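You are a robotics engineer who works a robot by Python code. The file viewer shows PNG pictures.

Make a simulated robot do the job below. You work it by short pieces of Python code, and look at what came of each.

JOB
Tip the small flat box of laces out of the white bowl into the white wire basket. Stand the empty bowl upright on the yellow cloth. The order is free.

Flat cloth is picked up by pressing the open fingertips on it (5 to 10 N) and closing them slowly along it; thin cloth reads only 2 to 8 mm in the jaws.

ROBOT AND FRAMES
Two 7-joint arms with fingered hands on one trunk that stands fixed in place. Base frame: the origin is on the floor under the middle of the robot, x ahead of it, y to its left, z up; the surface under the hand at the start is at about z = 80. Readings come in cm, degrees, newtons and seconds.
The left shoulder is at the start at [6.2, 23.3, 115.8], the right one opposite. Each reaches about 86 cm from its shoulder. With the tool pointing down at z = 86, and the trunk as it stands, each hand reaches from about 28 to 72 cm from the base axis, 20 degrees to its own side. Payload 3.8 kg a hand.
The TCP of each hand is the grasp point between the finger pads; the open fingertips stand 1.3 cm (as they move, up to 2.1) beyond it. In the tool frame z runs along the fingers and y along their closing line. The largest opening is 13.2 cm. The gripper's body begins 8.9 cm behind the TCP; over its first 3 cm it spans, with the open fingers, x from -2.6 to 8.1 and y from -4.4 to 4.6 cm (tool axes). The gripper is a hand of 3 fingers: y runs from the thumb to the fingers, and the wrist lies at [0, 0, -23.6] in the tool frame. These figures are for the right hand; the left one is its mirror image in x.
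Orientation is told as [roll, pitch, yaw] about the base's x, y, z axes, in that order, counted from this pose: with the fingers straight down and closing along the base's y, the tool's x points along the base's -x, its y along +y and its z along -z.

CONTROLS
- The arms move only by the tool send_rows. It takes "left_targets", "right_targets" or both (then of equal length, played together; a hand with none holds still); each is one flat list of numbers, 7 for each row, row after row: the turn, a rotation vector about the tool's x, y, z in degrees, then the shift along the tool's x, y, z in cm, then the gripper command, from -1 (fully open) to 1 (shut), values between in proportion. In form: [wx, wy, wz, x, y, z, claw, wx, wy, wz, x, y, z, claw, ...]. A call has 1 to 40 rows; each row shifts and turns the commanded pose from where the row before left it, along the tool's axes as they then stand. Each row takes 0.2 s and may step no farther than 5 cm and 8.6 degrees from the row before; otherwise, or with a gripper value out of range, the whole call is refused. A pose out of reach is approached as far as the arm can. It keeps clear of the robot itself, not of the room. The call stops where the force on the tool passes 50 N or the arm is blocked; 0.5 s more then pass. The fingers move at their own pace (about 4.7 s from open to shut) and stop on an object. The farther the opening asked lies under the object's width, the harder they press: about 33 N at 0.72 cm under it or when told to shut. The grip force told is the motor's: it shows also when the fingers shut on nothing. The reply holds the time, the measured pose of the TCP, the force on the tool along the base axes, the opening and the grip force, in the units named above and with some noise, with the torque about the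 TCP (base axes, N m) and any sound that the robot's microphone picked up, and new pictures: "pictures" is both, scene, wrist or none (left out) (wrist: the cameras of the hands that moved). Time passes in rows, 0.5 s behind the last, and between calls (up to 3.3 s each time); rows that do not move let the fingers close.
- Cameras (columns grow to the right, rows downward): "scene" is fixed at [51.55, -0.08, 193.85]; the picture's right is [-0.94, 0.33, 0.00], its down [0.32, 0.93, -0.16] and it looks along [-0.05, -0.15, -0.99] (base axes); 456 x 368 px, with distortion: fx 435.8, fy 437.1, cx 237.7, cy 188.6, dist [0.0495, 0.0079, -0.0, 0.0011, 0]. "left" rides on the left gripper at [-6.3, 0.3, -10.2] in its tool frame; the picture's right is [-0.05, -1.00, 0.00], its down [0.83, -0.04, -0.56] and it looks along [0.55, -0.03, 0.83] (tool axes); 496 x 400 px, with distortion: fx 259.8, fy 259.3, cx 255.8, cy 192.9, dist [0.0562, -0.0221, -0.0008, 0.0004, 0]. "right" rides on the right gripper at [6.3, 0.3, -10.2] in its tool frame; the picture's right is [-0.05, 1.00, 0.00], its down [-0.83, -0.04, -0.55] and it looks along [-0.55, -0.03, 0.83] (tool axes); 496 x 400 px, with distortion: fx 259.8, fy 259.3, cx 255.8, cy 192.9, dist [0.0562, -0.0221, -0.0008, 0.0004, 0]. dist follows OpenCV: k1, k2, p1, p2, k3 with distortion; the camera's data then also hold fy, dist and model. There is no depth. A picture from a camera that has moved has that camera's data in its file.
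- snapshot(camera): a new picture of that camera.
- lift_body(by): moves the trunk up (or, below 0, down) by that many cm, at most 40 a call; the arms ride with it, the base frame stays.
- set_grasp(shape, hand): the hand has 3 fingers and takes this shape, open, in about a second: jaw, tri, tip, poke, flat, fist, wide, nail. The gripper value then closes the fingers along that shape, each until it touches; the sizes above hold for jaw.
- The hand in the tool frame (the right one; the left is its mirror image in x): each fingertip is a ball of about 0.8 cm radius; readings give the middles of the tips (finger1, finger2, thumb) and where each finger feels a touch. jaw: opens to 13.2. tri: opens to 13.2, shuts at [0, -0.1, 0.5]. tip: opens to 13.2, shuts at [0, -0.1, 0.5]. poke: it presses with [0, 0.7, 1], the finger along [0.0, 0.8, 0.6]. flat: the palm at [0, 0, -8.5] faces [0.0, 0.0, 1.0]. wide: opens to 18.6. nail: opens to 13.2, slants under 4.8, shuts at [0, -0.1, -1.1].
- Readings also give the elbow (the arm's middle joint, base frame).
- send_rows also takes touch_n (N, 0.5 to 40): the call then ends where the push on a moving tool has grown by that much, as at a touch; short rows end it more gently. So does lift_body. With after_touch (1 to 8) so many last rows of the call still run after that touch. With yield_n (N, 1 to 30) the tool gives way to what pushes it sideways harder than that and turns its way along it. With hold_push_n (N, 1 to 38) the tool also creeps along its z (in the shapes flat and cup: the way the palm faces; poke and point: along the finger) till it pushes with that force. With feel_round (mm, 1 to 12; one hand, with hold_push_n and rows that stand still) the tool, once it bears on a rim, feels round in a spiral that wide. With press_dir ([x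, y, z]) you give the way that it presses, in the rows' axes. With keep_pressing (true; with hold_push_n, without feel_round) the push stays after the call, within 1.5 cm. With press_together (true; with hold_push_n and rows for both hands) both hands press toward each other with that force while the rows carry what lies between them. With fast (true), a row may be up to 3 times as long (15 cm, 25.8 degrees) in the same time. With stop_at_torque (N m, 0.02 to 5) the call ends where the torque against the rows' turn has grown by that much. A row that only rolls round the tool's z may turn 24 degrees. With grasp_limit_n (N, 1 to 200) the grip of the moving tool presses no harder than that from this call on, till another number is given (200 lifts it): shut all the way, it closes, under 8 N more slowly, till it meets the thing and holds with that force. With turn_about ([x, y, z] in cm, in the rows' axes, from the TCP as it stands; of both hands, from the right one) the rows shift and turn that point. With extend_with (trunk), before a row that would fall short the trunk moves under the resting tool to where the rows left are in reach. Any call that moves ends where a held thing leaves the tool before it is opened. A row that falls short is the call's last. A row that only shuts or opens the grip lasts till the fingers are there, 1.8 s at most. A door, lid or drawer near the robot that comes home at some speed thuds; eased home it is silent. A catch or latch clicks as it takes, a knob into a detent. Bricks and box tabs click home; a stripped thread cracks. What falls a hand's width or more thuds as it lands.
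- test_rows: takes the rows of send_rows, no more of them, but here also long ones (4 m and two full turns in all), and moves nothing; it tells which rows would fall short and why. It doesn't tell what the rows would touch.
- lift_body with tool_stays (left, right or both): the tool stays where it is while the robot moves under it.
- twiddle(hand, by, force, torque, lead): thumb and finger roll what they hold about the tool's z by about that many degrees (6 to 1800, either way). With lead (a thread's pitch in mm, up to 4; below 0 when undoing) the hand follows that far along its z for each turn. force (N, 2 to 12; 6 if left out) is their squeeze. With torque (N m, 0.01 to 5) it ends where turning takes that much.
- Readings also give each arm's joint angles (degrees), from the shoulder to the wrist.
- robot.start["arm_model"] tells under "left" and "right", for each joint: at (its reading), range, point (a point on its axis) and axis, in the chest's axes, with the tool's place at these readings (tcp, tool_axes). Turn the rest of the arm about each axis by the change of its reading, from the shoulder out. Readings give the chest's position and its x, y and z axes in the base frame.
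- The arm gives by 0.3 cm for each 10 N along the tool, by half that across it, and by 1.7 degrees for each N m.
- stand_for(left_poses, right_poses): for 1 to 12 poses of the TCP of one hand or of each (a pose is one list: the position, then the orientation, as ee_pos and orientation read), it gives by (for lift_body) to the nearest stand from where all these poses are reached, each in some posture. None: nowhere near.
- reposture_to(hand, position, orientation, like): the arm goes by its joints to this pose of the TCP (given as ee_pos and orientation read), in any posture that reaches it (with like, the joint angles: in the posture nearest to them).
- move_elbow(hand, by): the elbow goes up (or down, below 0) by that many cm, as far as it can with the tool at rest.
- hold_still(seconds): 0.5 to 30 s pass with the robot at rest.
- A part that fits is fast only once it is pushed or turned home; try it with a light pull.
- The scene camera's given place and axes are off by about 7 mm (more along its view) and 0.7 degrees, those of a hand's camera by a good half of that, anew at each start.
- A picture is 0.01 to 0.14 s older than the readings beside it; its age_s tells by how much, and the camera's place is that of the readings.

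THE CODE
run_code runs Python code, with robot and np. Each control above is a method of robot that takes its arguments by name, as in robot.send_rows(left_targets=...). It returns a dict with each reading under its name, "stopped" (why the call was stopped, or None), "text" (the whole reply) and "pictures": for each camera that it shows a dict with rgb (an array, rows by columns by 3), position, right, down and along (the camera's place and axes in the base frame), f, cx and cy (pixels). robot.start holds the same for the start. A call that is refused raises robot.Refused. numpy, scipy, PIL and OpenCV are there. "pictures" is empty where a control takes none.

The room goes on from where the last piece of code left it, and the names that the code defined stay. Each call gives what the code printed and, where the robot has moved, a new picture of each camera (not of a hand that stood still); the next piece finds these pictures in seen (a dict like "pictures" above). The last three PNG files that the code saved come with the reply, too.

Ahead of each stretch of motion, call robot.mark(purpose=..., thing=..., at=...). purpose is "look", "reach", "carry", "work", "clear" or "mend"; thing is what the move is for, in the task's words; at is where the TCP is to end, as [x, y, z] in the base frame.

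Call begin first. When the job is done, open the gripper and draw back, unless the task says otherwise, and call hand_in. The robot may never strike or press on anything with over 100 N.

Request:
begin()

```text
The code runs in /workdir/runs/start0.
t: 0.0
left_ee_pos: [36.85, 4.81, 124.11]
left_orientation: [0.0, 0.1, 0.1]
left_contact_force: [-0.2, 0.2, 0.7]
left_wrist_torque: [-0.01, 0.05, 0.02]
left_gripper_width: 13.2
left_finger_force: 0.2
left_shape: jaw
left_fingertips: [[-1.2, 7.33, 0.49], [1.24, 7.4, 0.53], [0.06, -7.47, 0.43]]
left_joint angles: [135.8, 48.4, -59.0, 90.2, -55.4, 115.2, -4.9]
left_elbow: [32.23, 30.69, 133.78]
right_ee_pos: [38.16, -33.21, 118.87]
right_orientation: [0.1, 0.0, 0.0]
right_contact_force: [0.8, 0.0, 0.1]
right_wrist_torque: [0.0, -0.03, -0.01]
right_gripper_width: 13.18
right_finger_force: 0.0
right_shape: jaw
right_fingertips: [[1.25, 7.38, 0.48], [-1.21, 7.41, 0.5], [0.02, -7.51, 0.39]]
right_joint angles: [10.3, 136.8, 29.2, 96.2, -42.7, 97.2, 118.4]
right_elbow: [11.6, -45.27, 136.34]
trunk travel left (down, up): [-43.4, 4.8]
chest position: [1.97, -0.1, 113.73]
chest axes: [[0.9483, 0.0, -0.3173], [0.0, 1.0, 0.0], [0.3173, 0.0, 0.9483]]
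at 0 s; pictures: scene, right, left
```

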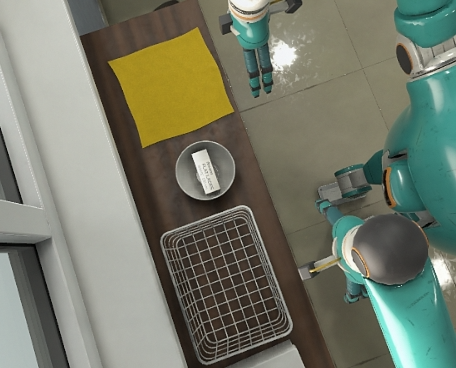

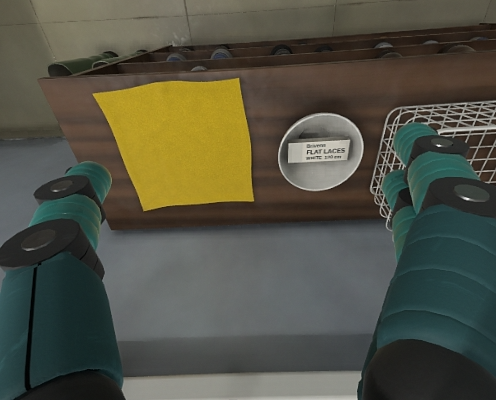

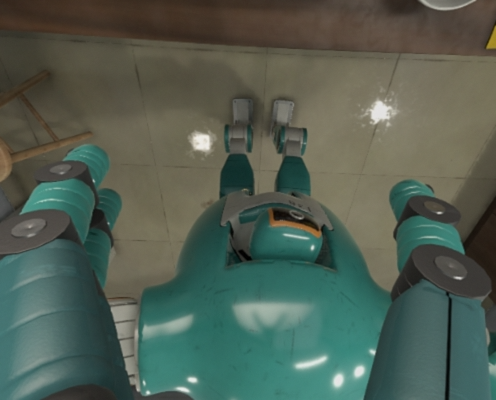

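```python
import numpy as np, cv2
from PIL import Image
S=robot.start
print(S.keys())
for k,p in S['pictures'].items():
    print(k,{a:b for a,b in p.items() if a!='rgb'})
    Image.fromarray(p['rgb']).resize((p['rgb'].shape[1]*3,p['rgb'].shape[0]*3),Image.BICUBIC).save(f'{k}0.png')
print(S['arm_model'])
```

```text
dict_keys(['stopped', 'text', 't', 'left_ee_pos', 'left_orientation', 'left_contact_force', 'left_wrist_torque', 'left_gripper_width', 'left_finger_force', 'left_shape', 'left_fingertips', 'left_joint angles', 'left_elbow', 'right_ee_pos', 'right_orientation', 'right_contact_force', 'right_wrist_torque', 'right_gripper_width', 'right_finger_force', 'right_shape', 'right_fingertips', 'right_joint angles', 'right_elbow', 'trunk travel left (down, up)', 'chest position', 'chest axes', 'pictures', 'arm_model'])
scene {'position': array([ 5.1550e+01, -8.0000e-02,  1.9385e+02]), 'right': array([-0.9445,  0.3286,  0.    ]), 'down': array([ 0.3245,  0.9327, -0.1573]), 'along': array([-0.0517, -0.1485, -0.9876]), 'f': 435.8, 'cx': 237.7, 'cy': 188.6, 'fy': 437.1, 'dist': array([ 0.0495,  0.0079, -0.    ,  0.0011,  0.    ]), 'model': 'radial', 'age_s': 0.06}
right {'position': array([ 31.89, -32.72, 129.01]), 'right': array([ 5.400e-02,  9.985e-01, -4.000e-04]), 'down': array([ 0.8289, -0.0447,  0.5575]), 'along': array([ 0.5567, -0.0304, -0.8302]), 'f': 259.8, 'cx': 255.8, 'cy': 192.9, 'fy': 259.3, 'dist': array([ 0.0562, -0.0221, -0.0008,  0.0004,  0.    ]), 'model': 'radial', 'age_s': 0.027}
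left {'position': array([ 43.25,   5.05, 134.46]), 'right': array([ 5.250e-02, -9.986e-01,  1.000e-04]), 'down': array([-0.8308, -0.0436,  0.5547]), 'along': array([-0.554 , -0.0294, -0.8321]), 'f': 259.8, 'cx': 255.8, 'cy': 192.9, 'fy': 259.3, 'dist': array([ 0.0562, -0.0221, -0.0008,  0.0004,  0.    ]), 'model': 'radial', 'age_s': 0.034}
{'left': {'at': [135.82, 48.41, -59.0, 90.2, -55.45, 115.16, -4.89], 'range': [[-66.0, 170.0], [-23.0, 147.0], [-147.0, 147.0], [2.0, 144.0], [-164.0, 164.0], [-115.0, 115.0], [-172.0, 172.0]], 'point': [[2.0, 17.39, 0.0], [3.42, 23.26, 3.35], [9.19, 26.29, 10.49], [22.46, 30.72, 28.45], [23.63, 23.05, 34.71], [22.38, 4.8, 43.38], [24.13, 4.8, 38.16]], 'axis': [[0.0, -0.9553, -0.2955], [-0.7171, -0.206, 0.6658], [-0.596, -0.314, -0.739], [0.8008, -0.3008, -0.518], [0.0618, 0.9016, -0.4281], [0.9448, 0.0854, 0.3162], [-0.3174, 0.0004, 0.9483]], 'slides': [False, False, False, False, False, False, False], 'tcp': [29.89, 4.79, 20.96], 'tool_axes': [[-0.9483, -0.0001, -0.3174], [0.0, 1.0, -0.0004], [0.3174, -0.0004, -0.9483]]}, 'right': {'at': [10.31, 136.81, 29.17, 96.17, -42.65, 97.15, 118.4], 'range': [[-66.0, 170.0], [-23.0, 147.0], [-147.0, 147.0], [2.0, 144.0], [-164.0, 164.0], [-115.0, 115.0], [-172.0, 172.0]], 'point': [[2.0, -17.39, 0.0], [2.37, -24.28, 0.03], [1.51, -30.92, 7.01], [1.83, -45.24, 24.7], [9.33, -42.65, 30.74], [25.28, -33.12, 38.76], [27.03, -33.12, 33.55]], 'axis': [[0.0, -0.9553, 0.2955], [-0.9839, -0.0529, -0.171], [-0.0885, -0.6868, 0.7215], [-0.6153, 0.6072, 0.5026], [0.7882, 0.471, 0.396], [-0.45, 0.8802, -0.151], [0.3183, 0.0001, -0.948]], 'slides': [False, False, False, False, False, False, False], 'tcp': [32.8, -33.12, 16.35], 'tool_axes': [[-0.948, 0.0011, -0.3183], [0.001, 1.0, 0.0004], [0.3183, 0.0001,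 -0.948]]}}
at 0 s; pictures: scene0.png, right0.png, left0.png
```

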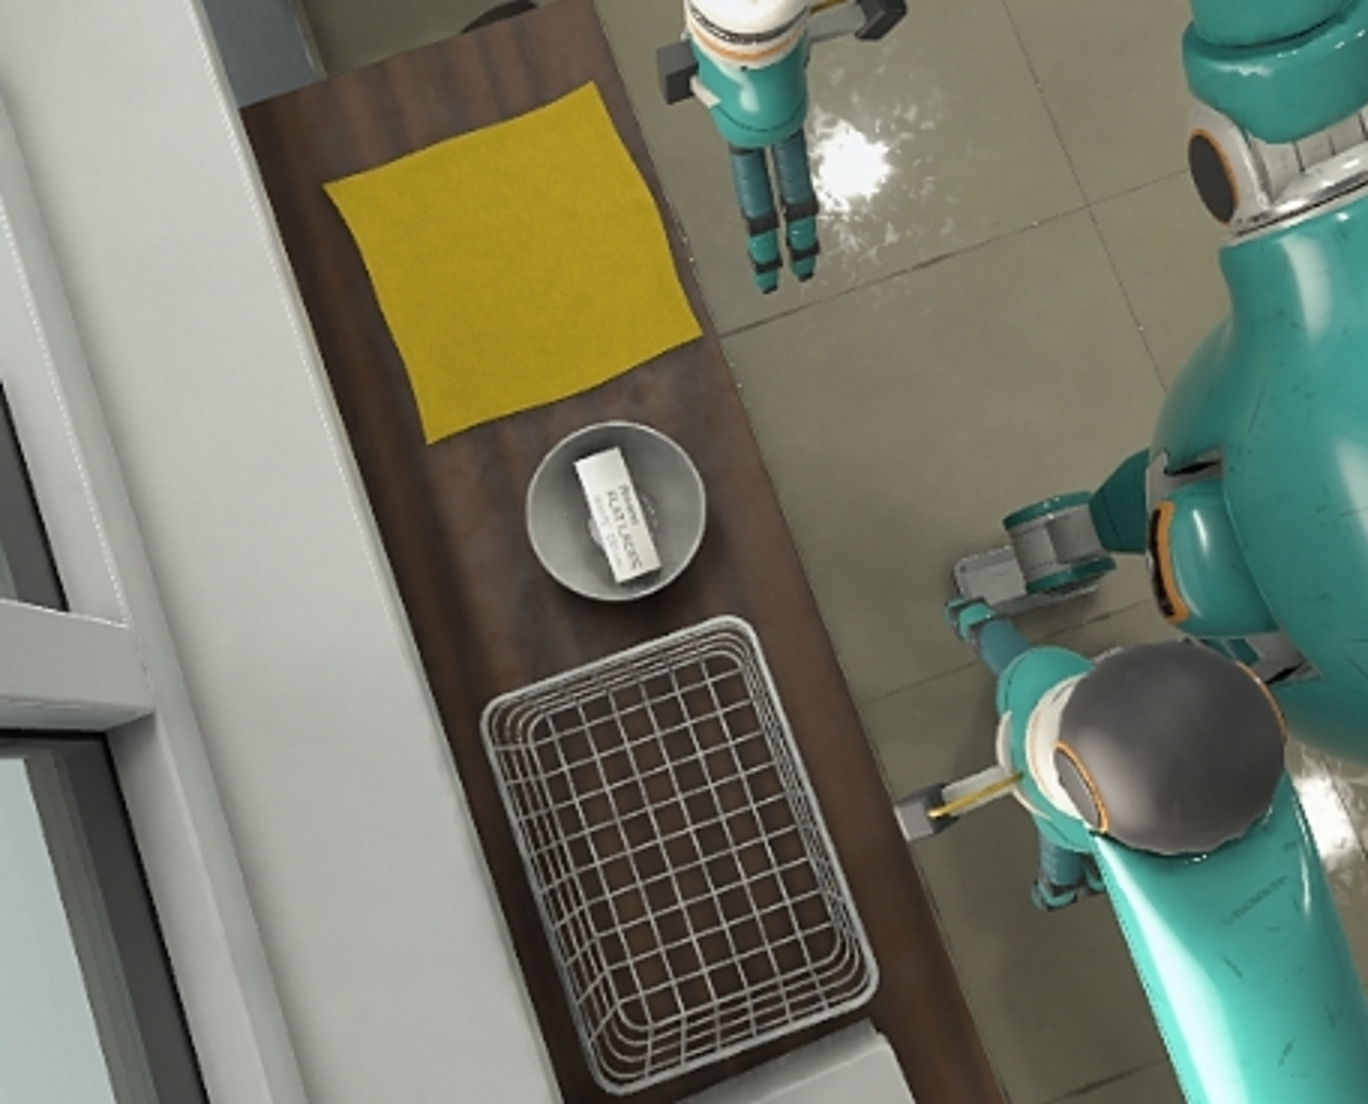

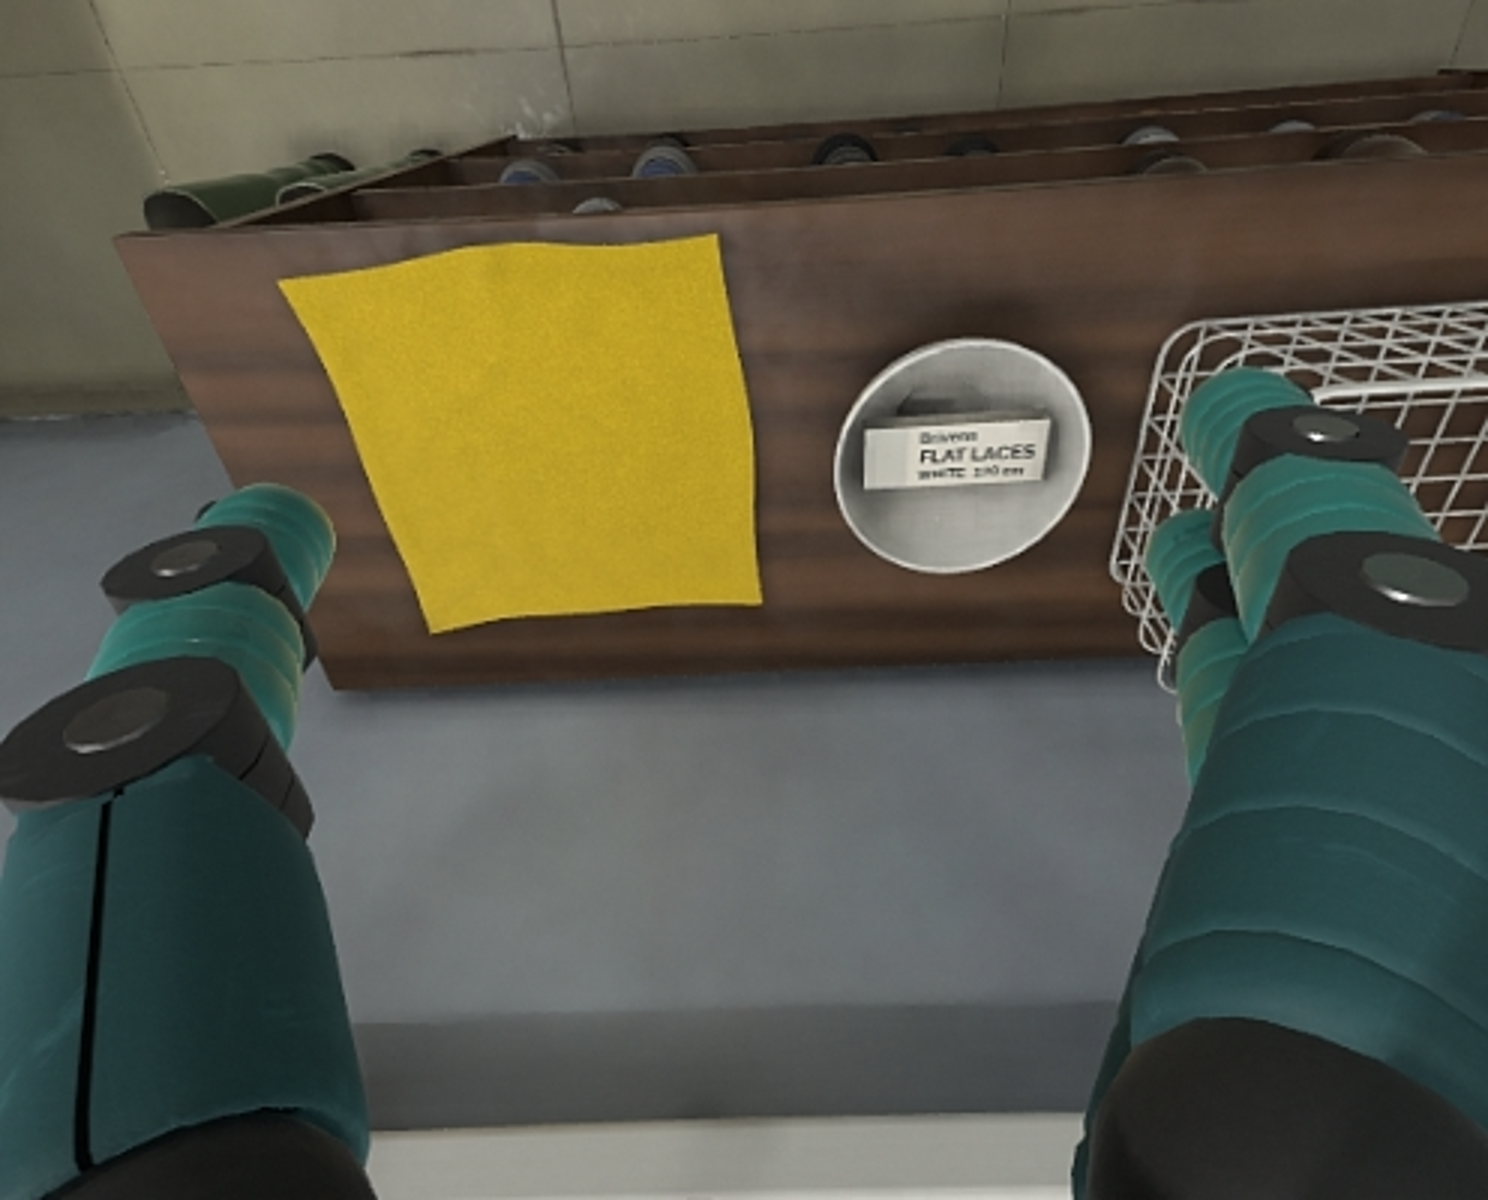

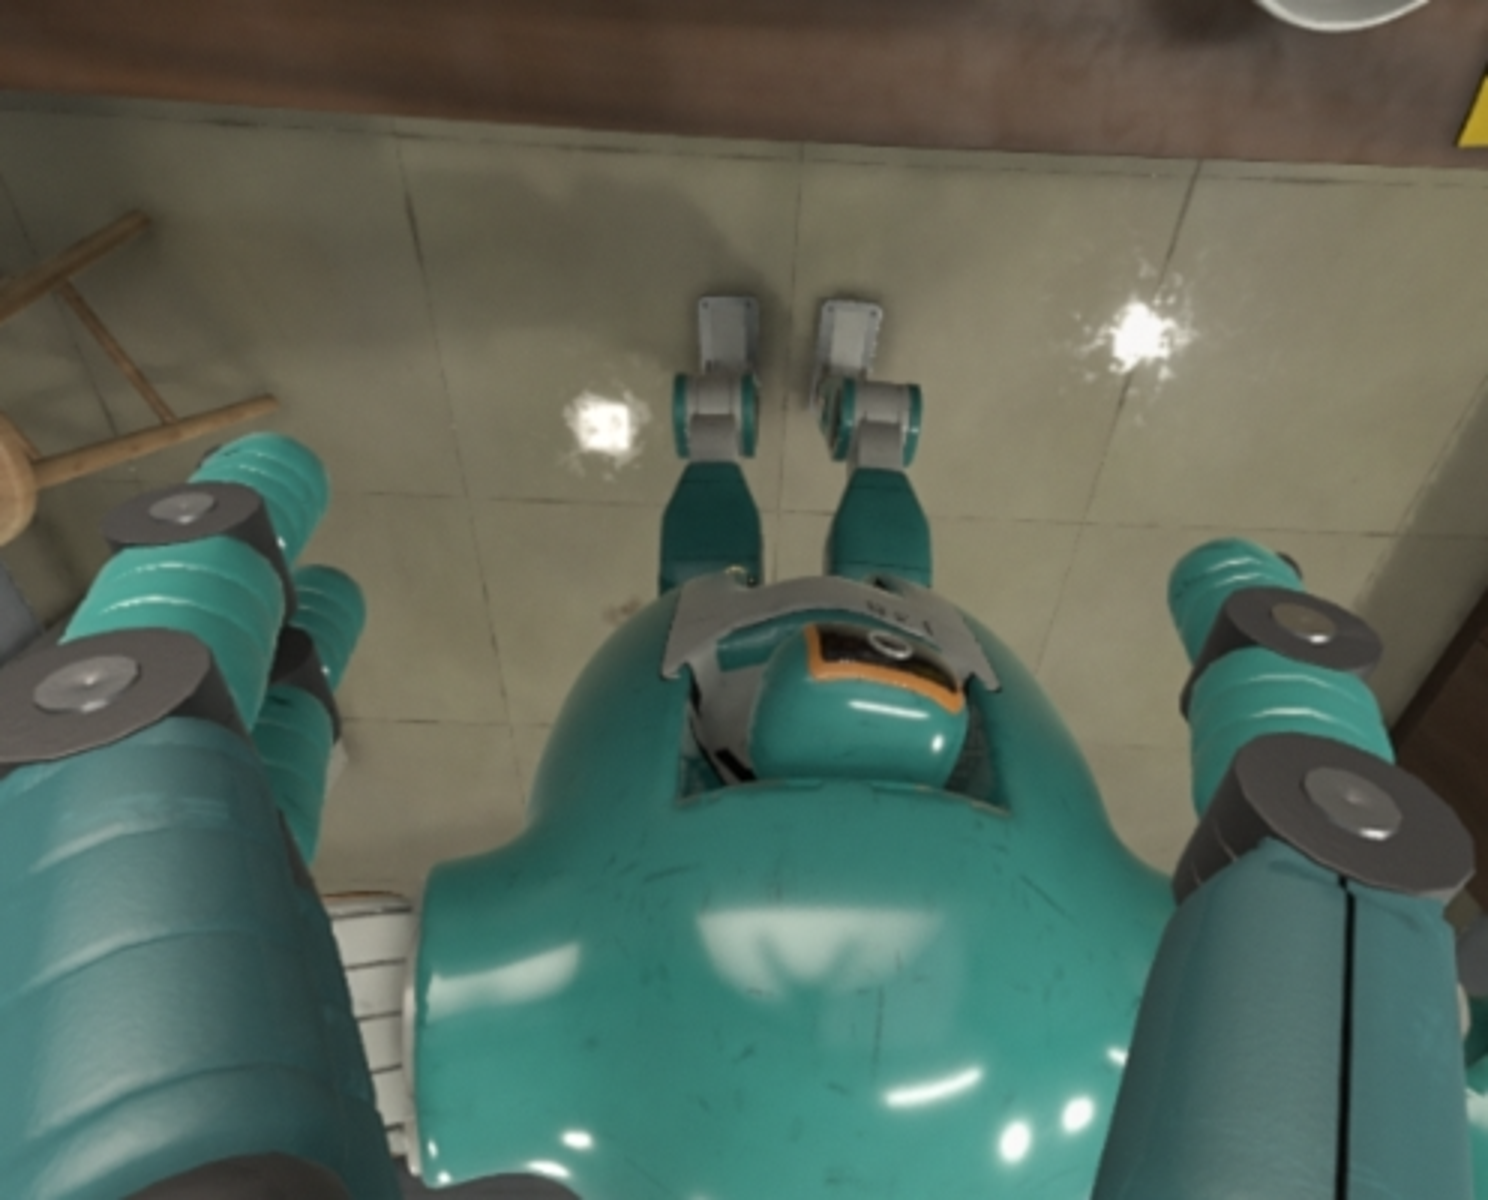

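```python
from scipy.spatial.transform import Rotation as Rot
from scipy.optimize import least_squares
P0=S['pictures']
def K(p): return np.array([[p['f'],0,p['cx']],[0,p['fy'],p['cy']],[0,0,1]])
def Rc(p): return np.array([p['right'],p['down'],p['along']]).T
def ray(p,uv):
    n=cv2.undistortPoints(np.array([[uv]],float),K(p),np.array(p['dist'],float))[0,0]
    d=Rc(p)@np.array([n[0],n[1],1]); return np.array(p['position']),d/np.linalg.norm(d)
def onz(p,uv,z):
    o,d=ray(p,uv); return o+d*(z-o[2])/d[2]
def proj(p,X):
    X=np.atleast_2d(X).astype(float); c=(X-p['position'])@Rc(p)
    return cv2.projectPoints(c,np.zeros(3),np.zeros(3),K(p),np.array(p['dist'],float))[0][:,0]
def tri(*obs):
    A=np.zeros((3,3));b=np.zeros(3);rs=[ray(p,uv) for p,uv in obs]
    for o,d in rs:
        M=np.eye(3)-np.outer(d,d);A+=M;b+=M@o
    X=np.linalg.solve(A,b)
    return X.round(2),[round(float(np.linalg.norm(np.cross(X-o,d))),2) for o,d in rs]
def u3(x,y,s=3): return ((x+.5)/s-.5,(y+.5)/s-.5)
sc,rc,lc=P0['scene'],P0['right'],P0['left']
pairs={'cloth near right':((593,81),(278,281)),'cloth near left':((702,334),(717,234)),'cloth far left':((428,444),(761,604)),'cloth far right':((324,186),(431,633)),
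'box a':((574,462),(865,489)),'box b':((618,447),(864,430)),'box c':((660,567),(1050,419)),'box d':((617,583),(1045,479)),
'top far right':((240,108),(335,690))}
for k,(a,b) in pairs.items(): print(k,tri((sc,u3(*a)),(rc,u3(*b))))
def crop(p,box,s,name):
    im=Image.fromarray(p['rgb']).crop(box); im=im.resize((im.width*s,im.height*s),Image.BICUBIC); im.save(name)
crop(sc,(165,130,250,215),12,'a.png'); crop(rc,(268,100,378,205),10,'b.png')
```

```text
cloth near right (array([ 41.55, -62.13,  81.78]), [0.75, 0.75])
cloth near left (array([ 39.92, -36.06,  84.29]), [0.25, 0.25])
cloth far left (array([ 65.77, -35.28,  81.87]), [0.19, 0.19])
cloth far right (array([ 67.63, -61.1 ,  81.19]), [0.44, 0.44])
box a (array([ 54.02, -28.24,  86.86]), [0.2, 0.2])
box b (array([ 50.16, -28.31,  86.89]), [0.13, 0.13])
box c (array([ 50.16, -17.65,  86.61]), [0.03, 0.03])
box d (array([ 53.92, -17.48,  86.81]), [0.08, 0.08])
top far right (array([ 72.64, -70.29,  81.52]), [0.57, 0.57])
at 0 s; pictures: a.png, b.png
```

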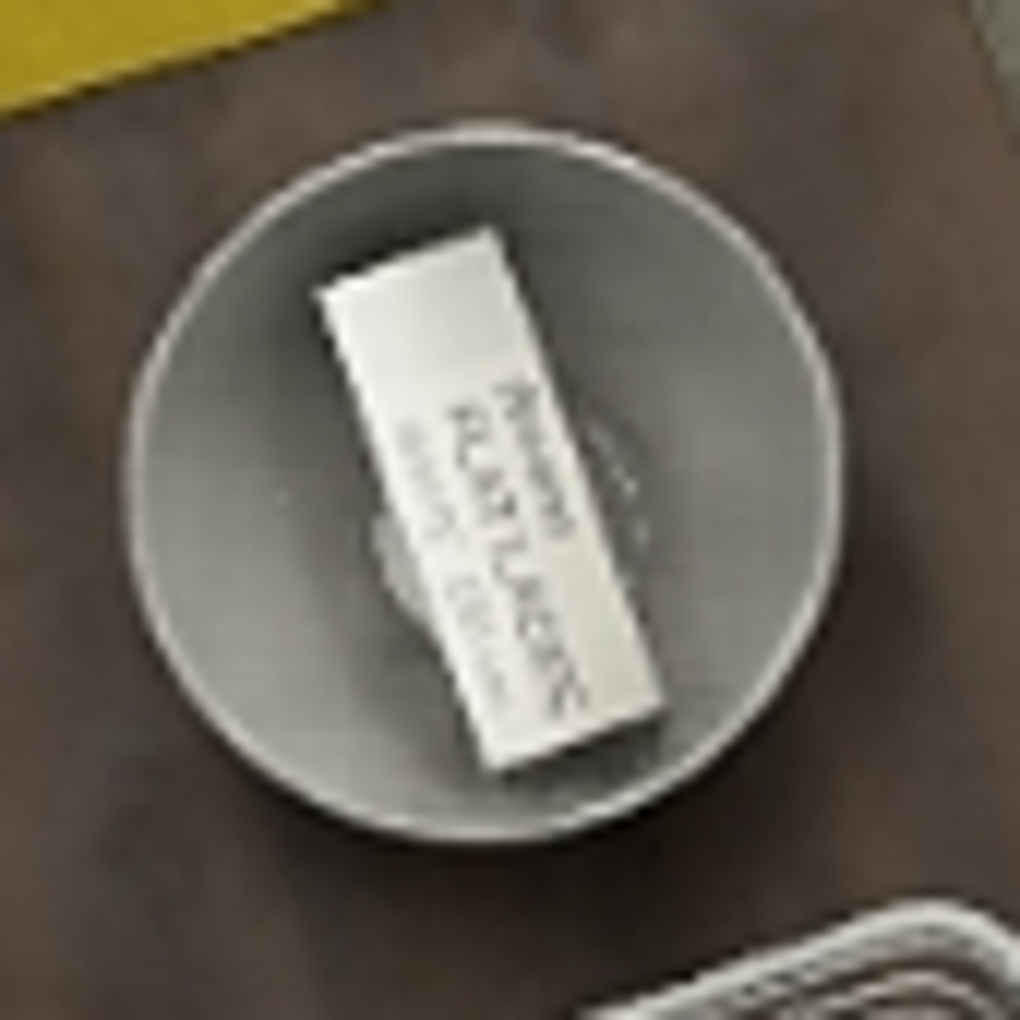

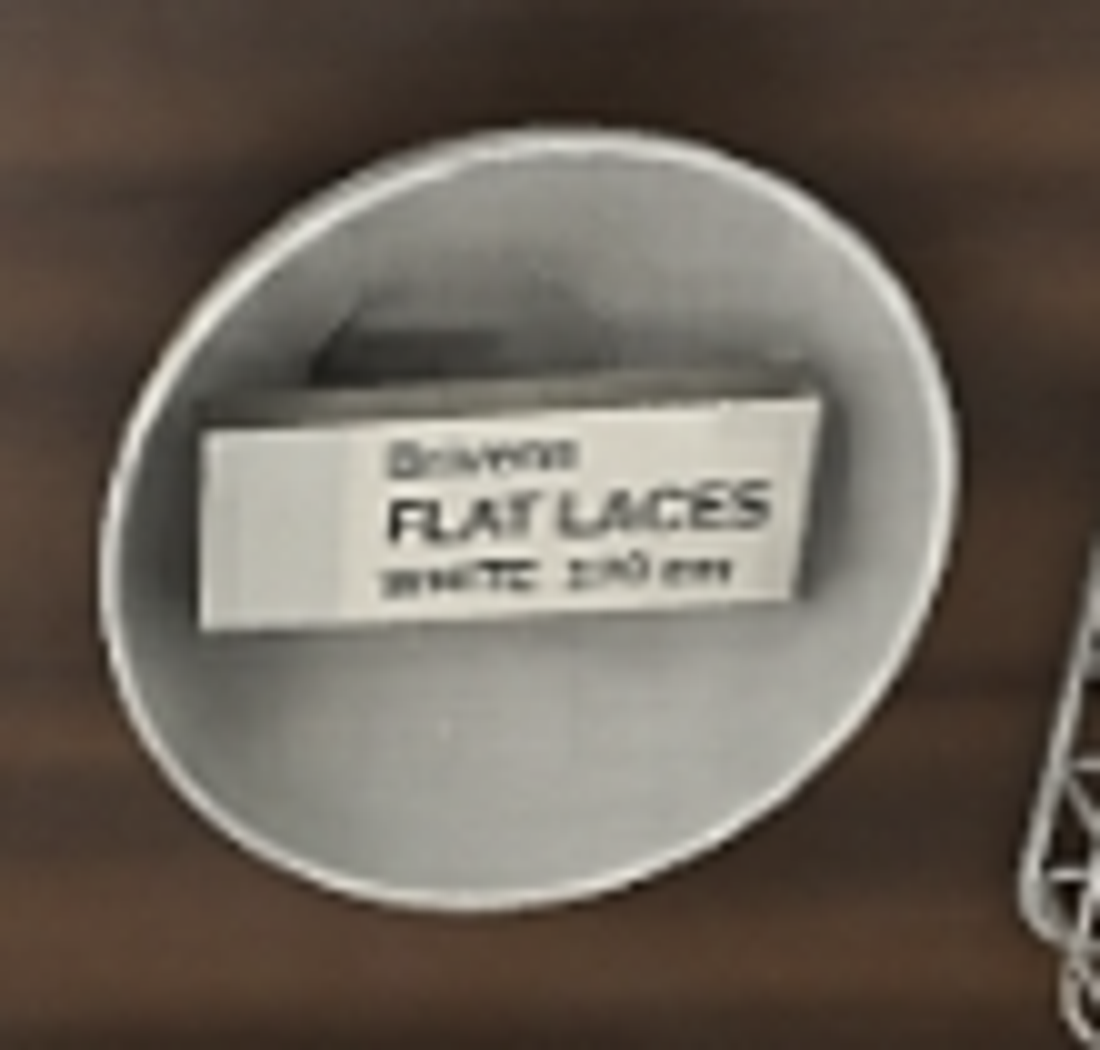

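```python
def uc(x,y,box,s): return ((x+.5)/s-.5+box[0],(y+.5)/s-.5+box[1])
rim_s=[uc(x,y,(165,130),12) for x,y in [(480,122),(640,158),(745,233),(822,345),(846,480),(815,625),(737,738),(620,817),(480,845),(340,815),(230,738),(150,615),(124,480),(152,345),(232,228),(345,150)]]
rim_r=[uc(x,y,(268,100),10) for x,y in [(570,124),(700,137),(820,195),(915,305),(960,470),(925,630),(820,765),(700,853),(590,897),(470,913),(330,893),(200,820),(120,700),(98,580),(135,400),(230,262),(330,190),(450,140)]]
rim_l=[u3(*a) for a in [(1256,1),(1290,22),(1335,31),(1385,22),(1428,1)]]
print(tri((sc,u3(702,334)),(rc,u3(717,234)),(lc,u3(1458,145))))
print(tri((rc,u3(717,234)),(lc,u3(1458,145))))
def fitrim(views,x0=[52,-23,88,7]):
    def f(x):
        return np.concatenate([[np.linalg.norm(onz(p,uv,x[2])[:2]-x[:2])-x[3] for uv in pts] for p,pts in views])
    r=least_squares(f,x0); return r.x.round(2),np.std(r.fun).round(3)
print(fitrim([(sc,rim_s),(rc,rim_r)])); print(fitrim([(sc,rim_s),(rc,rim_r),(lc,rim_l)]));print(fitrim([(rc,rim_r),(lc,rim_l)]))
for z in (80,81,82):
    print(z,'near edge sc',[onz(sc,u3(*a),z).round(1) for a in [(594,0),(720,335),(860,700),(1003,1100)]])
    print(z,'near edge rc',[onz(rc,u3(*a),z).round(1) for a in [(115,238),(700,208),(1400,158)]])
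    print(z,'near edge lc',[onz(lc,u3(*a),z).round(1) for a in [(10,88),(800,142),(1480,167)]])
for z in (88,90,92,94):
    print(z,[onz(sc,u3(*a),z).round(1) for a in [(745,607),(473,700),(595,1105),(888,995)]])
crop(sc,(140,190,320,368),6,'a.png'); crop(rc,(356,85,496,245),7,'b.png')
```

```text
(array([ 40.14, -36.54,  80.57]), [0.98, 0.48, 0.57])
(array([ 40.37, -36.14,  80.26]), [0.09, 0.09])
(array([ 52.04, -23.02,  88.27,   7.39]), np.float64(0.127))
(array([ 52.2 , -22.95,  87.92,   7.41]), np.float64(0.274))
(array([ 52.88, -22.47,  86.41,   7.66]), np.float64(0.075))
80 near edge sc [array([ 38.6, -71.6,  80. ]), array([ 38.1, -37. ,  80. ]), array([37.5, -2. , 80. ]), array([37.7, 32.2, 80. ])]
80 near edge rc [array([ 39.3, -70.5,  80. ]), array([ 39.1, -37. ,  80. ]), array([39.1,  1.1, 80. ])]
80 near edge lc [array([38.7, 48.6, 80. ]), array([38.8,  2.9, 80. ]), array([ 39.2, -38.2,  80. ])]
81 near edge sc [array([ 38.7, -70.9,  81. ]), array([ 38.2, -36.7,  81. ]), array([37.6, -2. , 81. ]), array([37.9, 32. , 81. ])]
81 near edge rc [array([ 39.1, -69.8,  81. ]), array([ 39. , -36.9,  81. ]), array([38.9,  0.4, 81. ])]
81 near edge lc [array([38.8, 47.8, 81. ]), array([38.9,  2.9, 81. ]), array([ 39.3, -37.4,  81. ])]
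82 near edge sc [array([ 38.8, -70.3,  82. ]), array([ 38.4, -36.4,  82. ]), array([37.7, -2. , 82. ]), array([38. , 31.7, 82. ])]
82 near edge rc [array([ 39., -69.,  82.]), array([ 38.8, -36.8,  82. ]), array([38.8, -0.3, 82. ])]
82 near edge lc [array([38.9, 47. , 82. ]), array([39.,  3., 82.]), array([ 39.3, -36.6,  82. ])]
88 [array([ 44.7, -12. ,  88. ]), array([ 67.9, -12.1,  88. ]), array([68.2, 20.2, 88. ]), array([44.3, 20. , 88. ])]
90 [array([ 44.8, -11.8,  90. ]), array([ 67.6, -11.9,  90. ]), array([67.9, 19.8, 90. ]), array([44.4, 19.7, 90. ])]
92 [array([ 45. , -11.6,  92. ]), array([ 67.3, -11.7,  92. ]), array([67.6, 19.4, 92. ]), array([44.6, 19.3, 92. ])]
94 [array([ 45.1, -11.4,  94. ]), array([ 67. , -11.5,  94. ]), array([67.3, 19. , 94. ]), array([44.7, 18.9, 94. ])]
at 0 s; pictures: a.png, b.png
```

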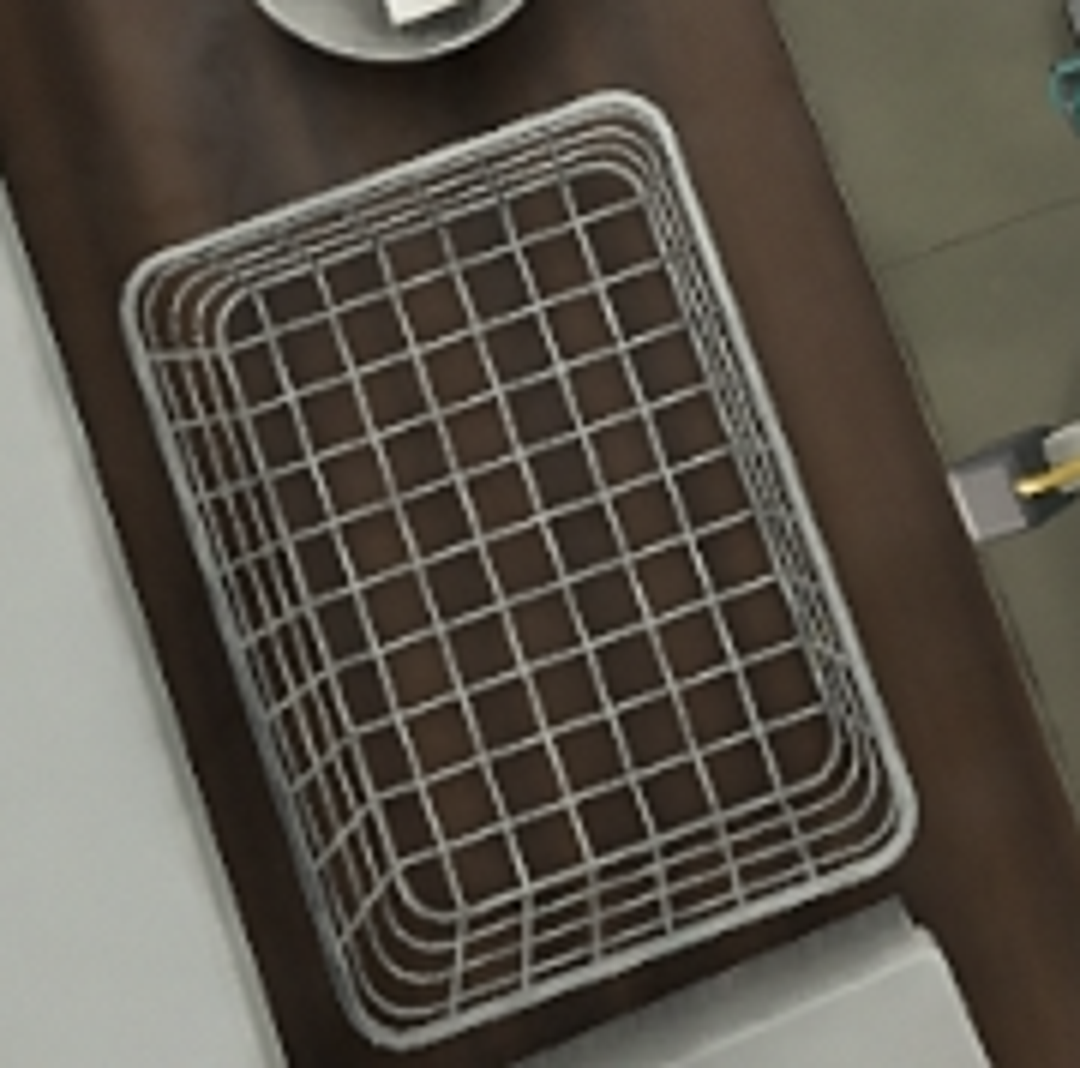

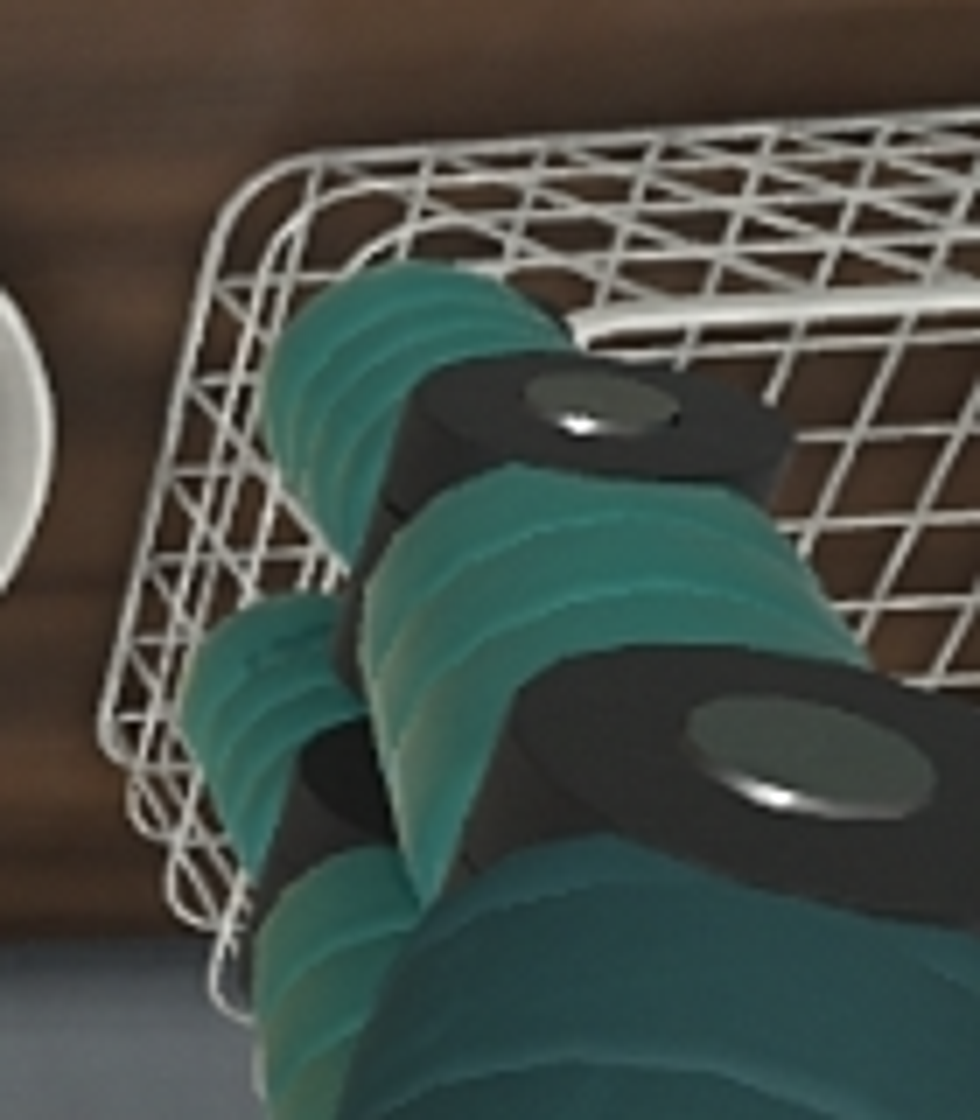

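```python
def adj(p,d):
    q=dict(p); R=Rc(p)@Rot.from_rotvec(np.radians(d[:3])).as_matrix()
    q['right'],q['down'],q['along']=R.T; q['position']=np.array(p['position'])+Rc(p)@d[3:6]; return q
names=list(pairs)
X0=np.array([tri((sc,u3(*pairs[k][0])),(rc,u3(*pairs[k][1])))[0] for k in names])
def f(x):
    s,r,l=adj(sc,x[0:6]),adj(rc,x[6:12]),adj(lc,x[12:18]); b=x[18:22]; zt=x[22]; e=x[23:25]; X=x[25:].reshape(-1,3)
    out=[x[0:3]/.45,x[3:6]/np.array([.4,.4,.8]),x[6:9]/.25,x[9:12]/.25,x[12:15]/.25,x[15:18]/.25,[(zt-80)/.7]]
    for k,Xi in zip(names,X):
        out+= [(proj(s,Xi)[0]-u3(*pairs[k][0]))/.5,(proj(r,Xi)[0]-u3(*pairs[k][1]))/.5]
        if 'cloth' in k: out.append([(Xi[2]-zt-.2)/.15])
        if 'top' in k: out.append([(Xi[2]-zt)/.1])
        if k=='cloth near left': out.append((proj(l,Xi)[0]-u3(1458,145))/.5)
    for p,pts in [(s,rim_s),(r,rim_r),(l,rim_l)]:
        out.append([(np.linalg.norm(onz(p,uv,b[2])[:2]-b[:2])-b[3])/.15 for uv in pts])
    for p,pts in [(s,[(594,0),(720,335),(860,700),(1003,1100)]),(r,[(115,238),(700,208),(1400,158)]),(l,[(10,88),(800,142),(1480,167)])]:
        for a in pts:
            q=onz(p,u3(*a),zt); out.append([(q[0]-e[0]-e[1]*q[1])/.3])
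    return np.concatenate(out)
r=least_squares(f,np.r_[np.zeros(18),52,-23,87,7.5,80,39,0,X0.ravel()],loss='soft_l1')
x=r.x; print(x[:18].reshape(3,6).round(2),x[18:25].round(2),np.std(r.fun))
for k,Xi in zip(names,x[25:].reshape(-1,3)): print(k,Xi.round(2))
dS,dR,dL=x[:6],x[6:12],x[12:18]
s,r_,l=adj(sc,dS),adj(rc,dR),adj(lc,dL)
for z in (88,90,92,94,96):
    print(z,'rim near sc',[onz(s,uc(*a,(140,190),6),z).round(1) for a in [(690,190),(750,350)]],'rc',[onz(r_,uc(*a,(356,85),7),z).round(1) for a in [(640,315),(960,297)]])
for z in (90,92): print([onz(s,u3(*a),z).round(1) for a in [(745,607),(473,700),(595,1105),(888,995)]])
print('floor',[onz(s,uc(*a,(140,190),6),80.3).round(1) for a in [(630,150),(205,300),(420,935),(850,780)]])
for z in (100,105,110,115,120,125):
    print(z,'sill',[onz(s,u3(*a),z).round(1) for a in [(240,108),(420,640)]],[onz(r_,u3(*a),z).round(1) for a in [(700,1122),(700,1012)]])
print('thing left',[onz(s,u3(*a),z).round(1) for a in [(870,1020),(885,1040),(700,1100)] for z in (80,90)])
```

```text
[[-0.66 -0.17  0.41  0.02  0.02 -0.03]
 [ 0.21  0.01 -0.06  0.01  0.    0.03]
 [-0.02  0.03  0.    0.02  0.02 -0.01]] [ 52.76 -22.45  86.31   7.62  80.01  38.82  -0.  ] 0.44259163098521775
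cloth near right [ 41.76 -62.23  80.2 ]
cloth near left [ 40.29 -36.19  80.23]
cloth far left [ 66.63 -35.07  80.16]
cloth far right [ 68.09 -61.04  80.16]
box a [ 54.8  -27.86  84.71]
box b [ 50.88 -27.94  84.52]
box c [ 50.86 -16.9   84.5 ]
box d [ 54.68 -16.75  84.84]
top far right [ 73.3  -70.54  80.04]
88 rim near sc [array([45.5, -6. , 88. ]), array([45.4,  0.8, 88. ])] rc [array([48.7, -3.1, 88. ]), array([48.7,  3.8, 88. ])]
90 rim near sc [array([45.6, -5.9, 90. ]), array([45.5,  0.8, 90. ])] rc [array([47.8, -4.6, 90. ]), array([47.9,  2. , 90. ])]
92 rim near sc [array([45.7, -5.8, 92. ]), array([45.7,  0.8, 92. ])] rc [array([47., -6., 92.]), array([47. ,  0.2, 92. ])]
94 rim near sc [array([45.9, -5.7, 94. ]), array([45.8,  0.8, 94. ])] rc [array([46.2, -7.4, 94. ]), array([46.2, -1.6, 94. ])]
96 rim near sc [array([46. , -5.5, 96. ]), array([45.9,  0.8, 96. ])] rc [array([45.4, -8.9, 96. ]), array([45.4, -3.4, 96. ])]
[array([ 45.6, -10.7,  90. ]), array([ 68.3, -11. ,  90. ]), array([68.9, 20.8, 90. ]), array([45.3, 20.8, 90. ])]
[array([ 45.7, -10.5,  92. ]), array([ 68. , -10.8,  92. ]), array([68.6, 20.4, 92. ]), array([45.5, 20.4, 92. ])]
floor [array([47. , -8.9, 80.3]), array([66.4, -9. , 80.3]), array([66.1, 18.7, 80.3]), array([47.2, 18.9, 80.3])]
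100 sill [array([ 69.4, -58.2, 100. ]), array([ 69. , -15.3, 100. ])] [array([103.4, -42. , 100. ]), array([ 87. , -40.4, 100. ])]
105 sill [array([ 68.4, -55.1, 105. ]), array([ 68. , -14.5, 105. ])] [array([ 91. , -40.4, 105. ]), array([ 77.5, -39.1, 105. ])]
110 sill [array([ 67.5, -52. , 110. ]), array([ 67.1, -13.7, 110. ])] [array([ 78.7, -38.8, 110. ]), array([ 68. , -37.8, 110. ])]
115 sill [array([ 66.5, -48.9, 115. ]), array([ 66.2, -12.9, 115. ])] [array([ 66.4, -37.2, 115. ]), array([ 58.5, -36.4, 115. ])]
120 sill [array([ 65.6, -45.8, 120. ]), array([ 65.2, -12.1, 120. ])] [array([ 54.1, -35.6, 120. ]), array([ 49. , -35.1, 120. ])]
125 sill [array([ 64.6, -42.7, 125. ]), array([ 64.3, -11.2, 125. ])] [array([ 41.7, -34. , 125. ]), array([ 39.5, -33.8, 125. ])]
thing left [array([46.9, 24.1, 80. ]), array([47.3, 22. , 90. ]), array([46.2, 26. , 80. ]), array([46.7, 23.7, 90. ]), array([62.3, 25.3, 80. ]), array([61.3, 23.1, 90. ])]
at 0 s; pictures: none, as the robot has not moved
```

```python
from scipy.spatial.transform import Slerp
from scipy.interpolate import PchipInterpolator
R0=np.diag([-1.,1,-1])
def Rof(o): return Rot.from_euler('xyz',o,degrees=True).as_matrix()@R0
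def ori(R): return Rot.from_matrix(R@R0.T).as_euler('xyz',degrees=True)
def pose(r): return np.array(r['right_ee_pos'],float),Rof(r['right_orientation'])
def rv(axis,deg): return Rot.from_rotvec(np.radians(deg)*np.array(axis,float)/np.linalg.norm(axis)).as_matrix()
def rows(start,poses,g):
    p,R=start; out=[]
    gs=np.broadcast_to(g,len(poses))
    for (q,Q),gi in zip(poses,gs):
        out+=list(np.degrees(Rot.from_matrix(R.T@Q).as_rotvec()))+list(R.T@(q-p))+[float(gi)]; p,R=q,Q
    return [float(v) for v in out]
def mx(rw):
    a=np.array(rw).reshape(-1,7); return len(a),np.linalg.norm(a[:,:3],axis=1).max().round(2),np.linalg.norm(a[:,3:6],axis=1).max().round(2)
def gval(w): return 1-2*w/13.2
def az(a): return np.array([np.cos(np.radians(a)),np.sin(np.radians(a)),0])
Z=np.array([0,0,1.])
def grasp(c,phi,tilt,r,depth):
    e=az(phi);t=np.radians(tilt); z=-e*np.sin(t)-Z*np.cos(t); y=e*np.cos(t)-Z*np.sin(t)
    return c+e*r-Z*depth,np.array([np.cross(y,z),y,z]).T
C=np.array([52.76,-22.45,86.3]); PHI=155
G=grasp(C,PHI,21,6.85,1.8); print(G[0],ori(G[1]))
def bowlR(phi,th): return rv(np.cross(Z,-az(phi)),th)@rv(Z,phi-PHI)
def tool(k):
    B=bowlR(k[3],k[4]); return np.array(k[:3])+B@(G[0]-C),B@G[1]
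keys=[[*C,PHI,0],[52.5,-23,95,150,0],[52.5,-20,104.5,130,5],[54,-8,106,100,25],[56,2,104,80,55],[56.5,6,99,75,85],[56.5,7,97,75,105],[56.5,7,99,75,120]]
pre=(G[0]-G[1][:,2]*8,G[1])
ps=[pre]+[tool(k) for k in keys]
for p,R in ps: print(p.round(1),R[:,2].round(2),'wrist',(p-23.6*R[:,2]).round(1))
back=[[56,3,105,80,70],[54,-15,106,105,20],[54,-40,98,130,0],[54.2,-48.6,86.5,135,0]]
t=robot.test_rows(right_targets=rows(pose(S),ps+[tool(k) for k in back],0.4)); print(t['text'])
```

```text
[ 46.55179166 -19.55506491  84.5       ] [-21.   0.  65.]
[ 44.  -18.3  92. ] [ 0.32 -0.15 -0.93] wrist [ 36.3 -14.8 114. ]
[ 46.6 -19.6  84.5] [ 0.32 -0.15 -0.93] wrist [ 38.9 -16.  106.5]
[ 46.6 -19.6  93.2] [ 0.31 -0.18 -0.93] wrist [ 39.2 -15.3 115.2]
[ 48.  -14.7 103.3] [ 0.18 -0.21 -0.96] wrist [ 43.8  -9.7 126. ]
[ 52.8  -1.1 107.3] [-0.01  0.07 -1.  ] wrist [ 53.1  -2.8 130.8]
[ 56.9   7.3 108.6] [ 0.1   0.55 -0.83] wrist [ 54.6  -5.7 128.1]
[ 57.1   8.3 105.7] [ 0.23  0.87 -0.44] wrist [ 51.6 -12.2 116. ]
[ 56.5   7.  104.1] [ 0.26  0.96 -0.1 ] wrist [ 50.4 -15.7 106.5]
[ 56.    5.2 105.8] [0.26 0.95 0.16] wrist [ 50.  -17.3 102.1]
right hand would fall short: row 1, 2, 3, 4, 5, 6, 7, 8, 9, 10, 11, 12 (row 1: joint 1, 2 at its end (1 is at the shoulder); short by 2.1 cm and 4.0 degrees; another posture of the arm reaches the last pose; with extend_with the robot looks for a place from which the rows are in reach)
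right fingertips at the last pose, as now bent (base frame): [[43.8, -39.8, 81.6], [45.5, -38.1, 81.6], [54.4, -48.8, 87.0]]
at 0 s; pictures: scene
```

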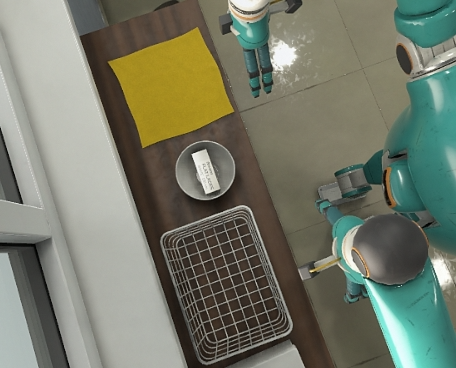

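```python
AM=S['arm_model']; cp=np.array(S['chest position']); cA=np.array(S['chest axes']).T
def fk(q,side='right'):
    m=AM[side]; R=np.eye(3);t=np.zeros(3);pts=[];axs=[]
    for i in range(7):
        a=np.array(m['axis'][i]);p=np.array(m['point'][i]); pts.append(cp+cA@(R@p+t)); axs.append(cA@R@a)
        Ri=cv2.Rodrigues(a/np.linalg.norm(a)*np.radians(q[i]-m['at'][i]))[0]
        t=t+R@(p-Ri@p); R=R@Ri
    return cp+cA@(R@np.array(m['tcp'])+t),cA@R@np.array(m['tool_axes']).T,np.array(pts),np.array(axs)
q0=np.array(S['right_joint angles']); print(fk(q0)[0],ori(fk(q0)[1]),fk(q0)[2].round(1))
rng=np.array(AM['right']['range'])
def err(q,P):
    p,R,_,_=fk(q); return np.r_[p-P[0],30*Rot.from_matrix(R@P[1].T).as_rotvec()]
def ik(P,qi,w=1e-3):
    qi=np.clip(qi,rng[:,0]+.1,rng[:,1]-.1)
    r=least_squares(lambda q:np.r_[err(q,P),w*(q-qi)],qi,bounds=(rng[:,0],rng[:,1])); return r.x,np.linalg.norm(r.fun[:6])
rs=np.random.RandomState(0)
for name,P in [('pre',pre),('pour',tool(keys[6]))]:
    sols=[]
    for i in range(40):
        q,e=ik(P,rs.uniform(rng[:,0],rng[:,1]))
        if e<.05: sols.append(q)
    print(name)
    for q in sorted(sols,key=lambda q:q[0]): print(q.round(0),fk(q)[2][3].round(0))
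```

```text
[ 38.24497224 -33.23357943 118.82034807] [-0.06218328 -0.03171275 -0.03135332] [[  3.9 -17.5 113.1]
 [  4.2 -24.4 113. ]
 [  5.6 -31.  119.9]
 [ 11.5 -45.3 136.6]
 [ 20.6 -42.7 139.9]
 [ 38.2 -33.2 142.5]
 [ 38.2 -33.2 137. ]]
pre
[  72.   54.  -43.  130. -119.  115.  102.] [ 31. -43. 105.]
[  72.   54.  -43.  130. -119.  115.  102.] [ 31. -43. 105.]
[  72.   54.  -43.  130. -119.  115.  102.] [ 31. -43. 105.]
[  72.   54.  -43.  130.   61. -115.  -78.] [ 31. -43. 105.]
[  72.   54.  -43.  130.   61. -115.  -78.] [ 31. -43. 105.]
[  73.   55.  -44.  130.   62. -114.  -78.] [ 31. -43. 105.]
[  74.   55.  -45.  130. -118.  113.  103.] [ 31. -43. 106.]
[  78.   59.  -51.  131. -115.  108.  106.] [ 31. -44. 108.]
[  79.   59.  -52.  131.   66. -107.  -74.] [ 31. -44. 109.]
[ 91.  65. -67. 131.  70. -97. -70.] [ 31. -44. 115.]
[ 111.   68.  -90.  131. -106.   82.  115.] [ 31. -43. 122.]
[ 121.   67. -102.  131. -104.   75.  117.] [ 31. -42. 126.]
[ 156.   46. -147.  130.   84.  -37.  -55.] [ 28. -29. 139.]
pour
[ 56.  11.  -4.  96.  76. -65. -41.] [ 28. -25.  90.]
[ 57.  16.  -9.  96.  79. -60. -39.] [ 28. -27.  90.]
[ 58.  20. -13.  96. -97.  56. 142.] [ 29. -29.  91.]
[ 58.  20. -13.  96. -97.  55. 142.] [ 29. -30.  91.]
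[ 58.  -8.  15.  96.  60. -84. -48.] [ 26. -16.  89.]
[ 59.  26. -19.  96.  87. -50. -38.] [ 29. -32.  93.]
[ 59.  26. -19.  96.  88. -49. -38.] [ 29. -32.  93.]
[ 62.  33. -27.  96.  94. -41. -38.] [ 30. -35.  95.]
[ 66. -23.  36.  97.  45. -99. -59.] [25. -8. 93.]
[ 66.  40. -36.  97. 104. -32. -40.] [ 31. -37.  98.]
[ 70.  44. -43.  97. -69.  27. 136.] [ 32. -39. 101.]
[ 71.  45. -44.  97. -67.  26. 135.] [ 32. -39. 101.]
[ 72.  46. -46.  97. 115. -24. -46.] [ 32. -39. 102.]
[ 79.  51. -58.  97. -45.  17. 120.] [ 33. -40. 106.]
[ 79.  51. -59.  97. -42.  17. 118.] [ 33. -40. 106.]
[ 82.  52. -63.  97. -32.  15. 110.] [ 33. -40. 108.]
[ 83.  53. -65.  97. -26.  14. 105.] [ 34. -40. 108.]
[ 87.  54. -70.  97. -12.  13.  92.] [ 34. -40. 110.]
[  92.   56.  -78.   97. -164.  -13. -112.] [ 34. -40. 112.]
[  92.   56.  -78.   97. -164.  -13. -112.] [ 34. -40. 112.]
[  92.   56.  -78.   97. -164.  -13. -112.] [ 34. -40. 112.]
[ 95.  56. -81.  98.  26.  14.  60.] [ 34. -40. 113.]
[  95.   56.  -82.   97. -153.  -14. -121.] [ 34. -40. 113.]
[105.  56. -96.  98.  55.  20.  36.] [ 35. -39. 117.]
[135. -23. 144.  97. 156. 111.  60.] [ 28.   0. 119.]
[135. -23. 144.  97. 156. 111.  60.] [ 28.   0. 119.]
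[ 135.   39. -144.   97.  -85.  -54. -158.] [ 35. -28. 130.]
[ 135.   39. -144.   97.  -85.  -54. -158.] [ 35. -28. 130.]
[137. -21. 147.  96. 154. 110.  58.] [ 29.  -0. 120.]
[137. -21. 147.  96. 154. 110.  58.] [ 29.  -0. 120.]
[ 137.  -21.  147.   96.  -26. -110. -122.] [ 29.  -0. 120.]
at 0 s; pictures: none, as the robot has not moved
```

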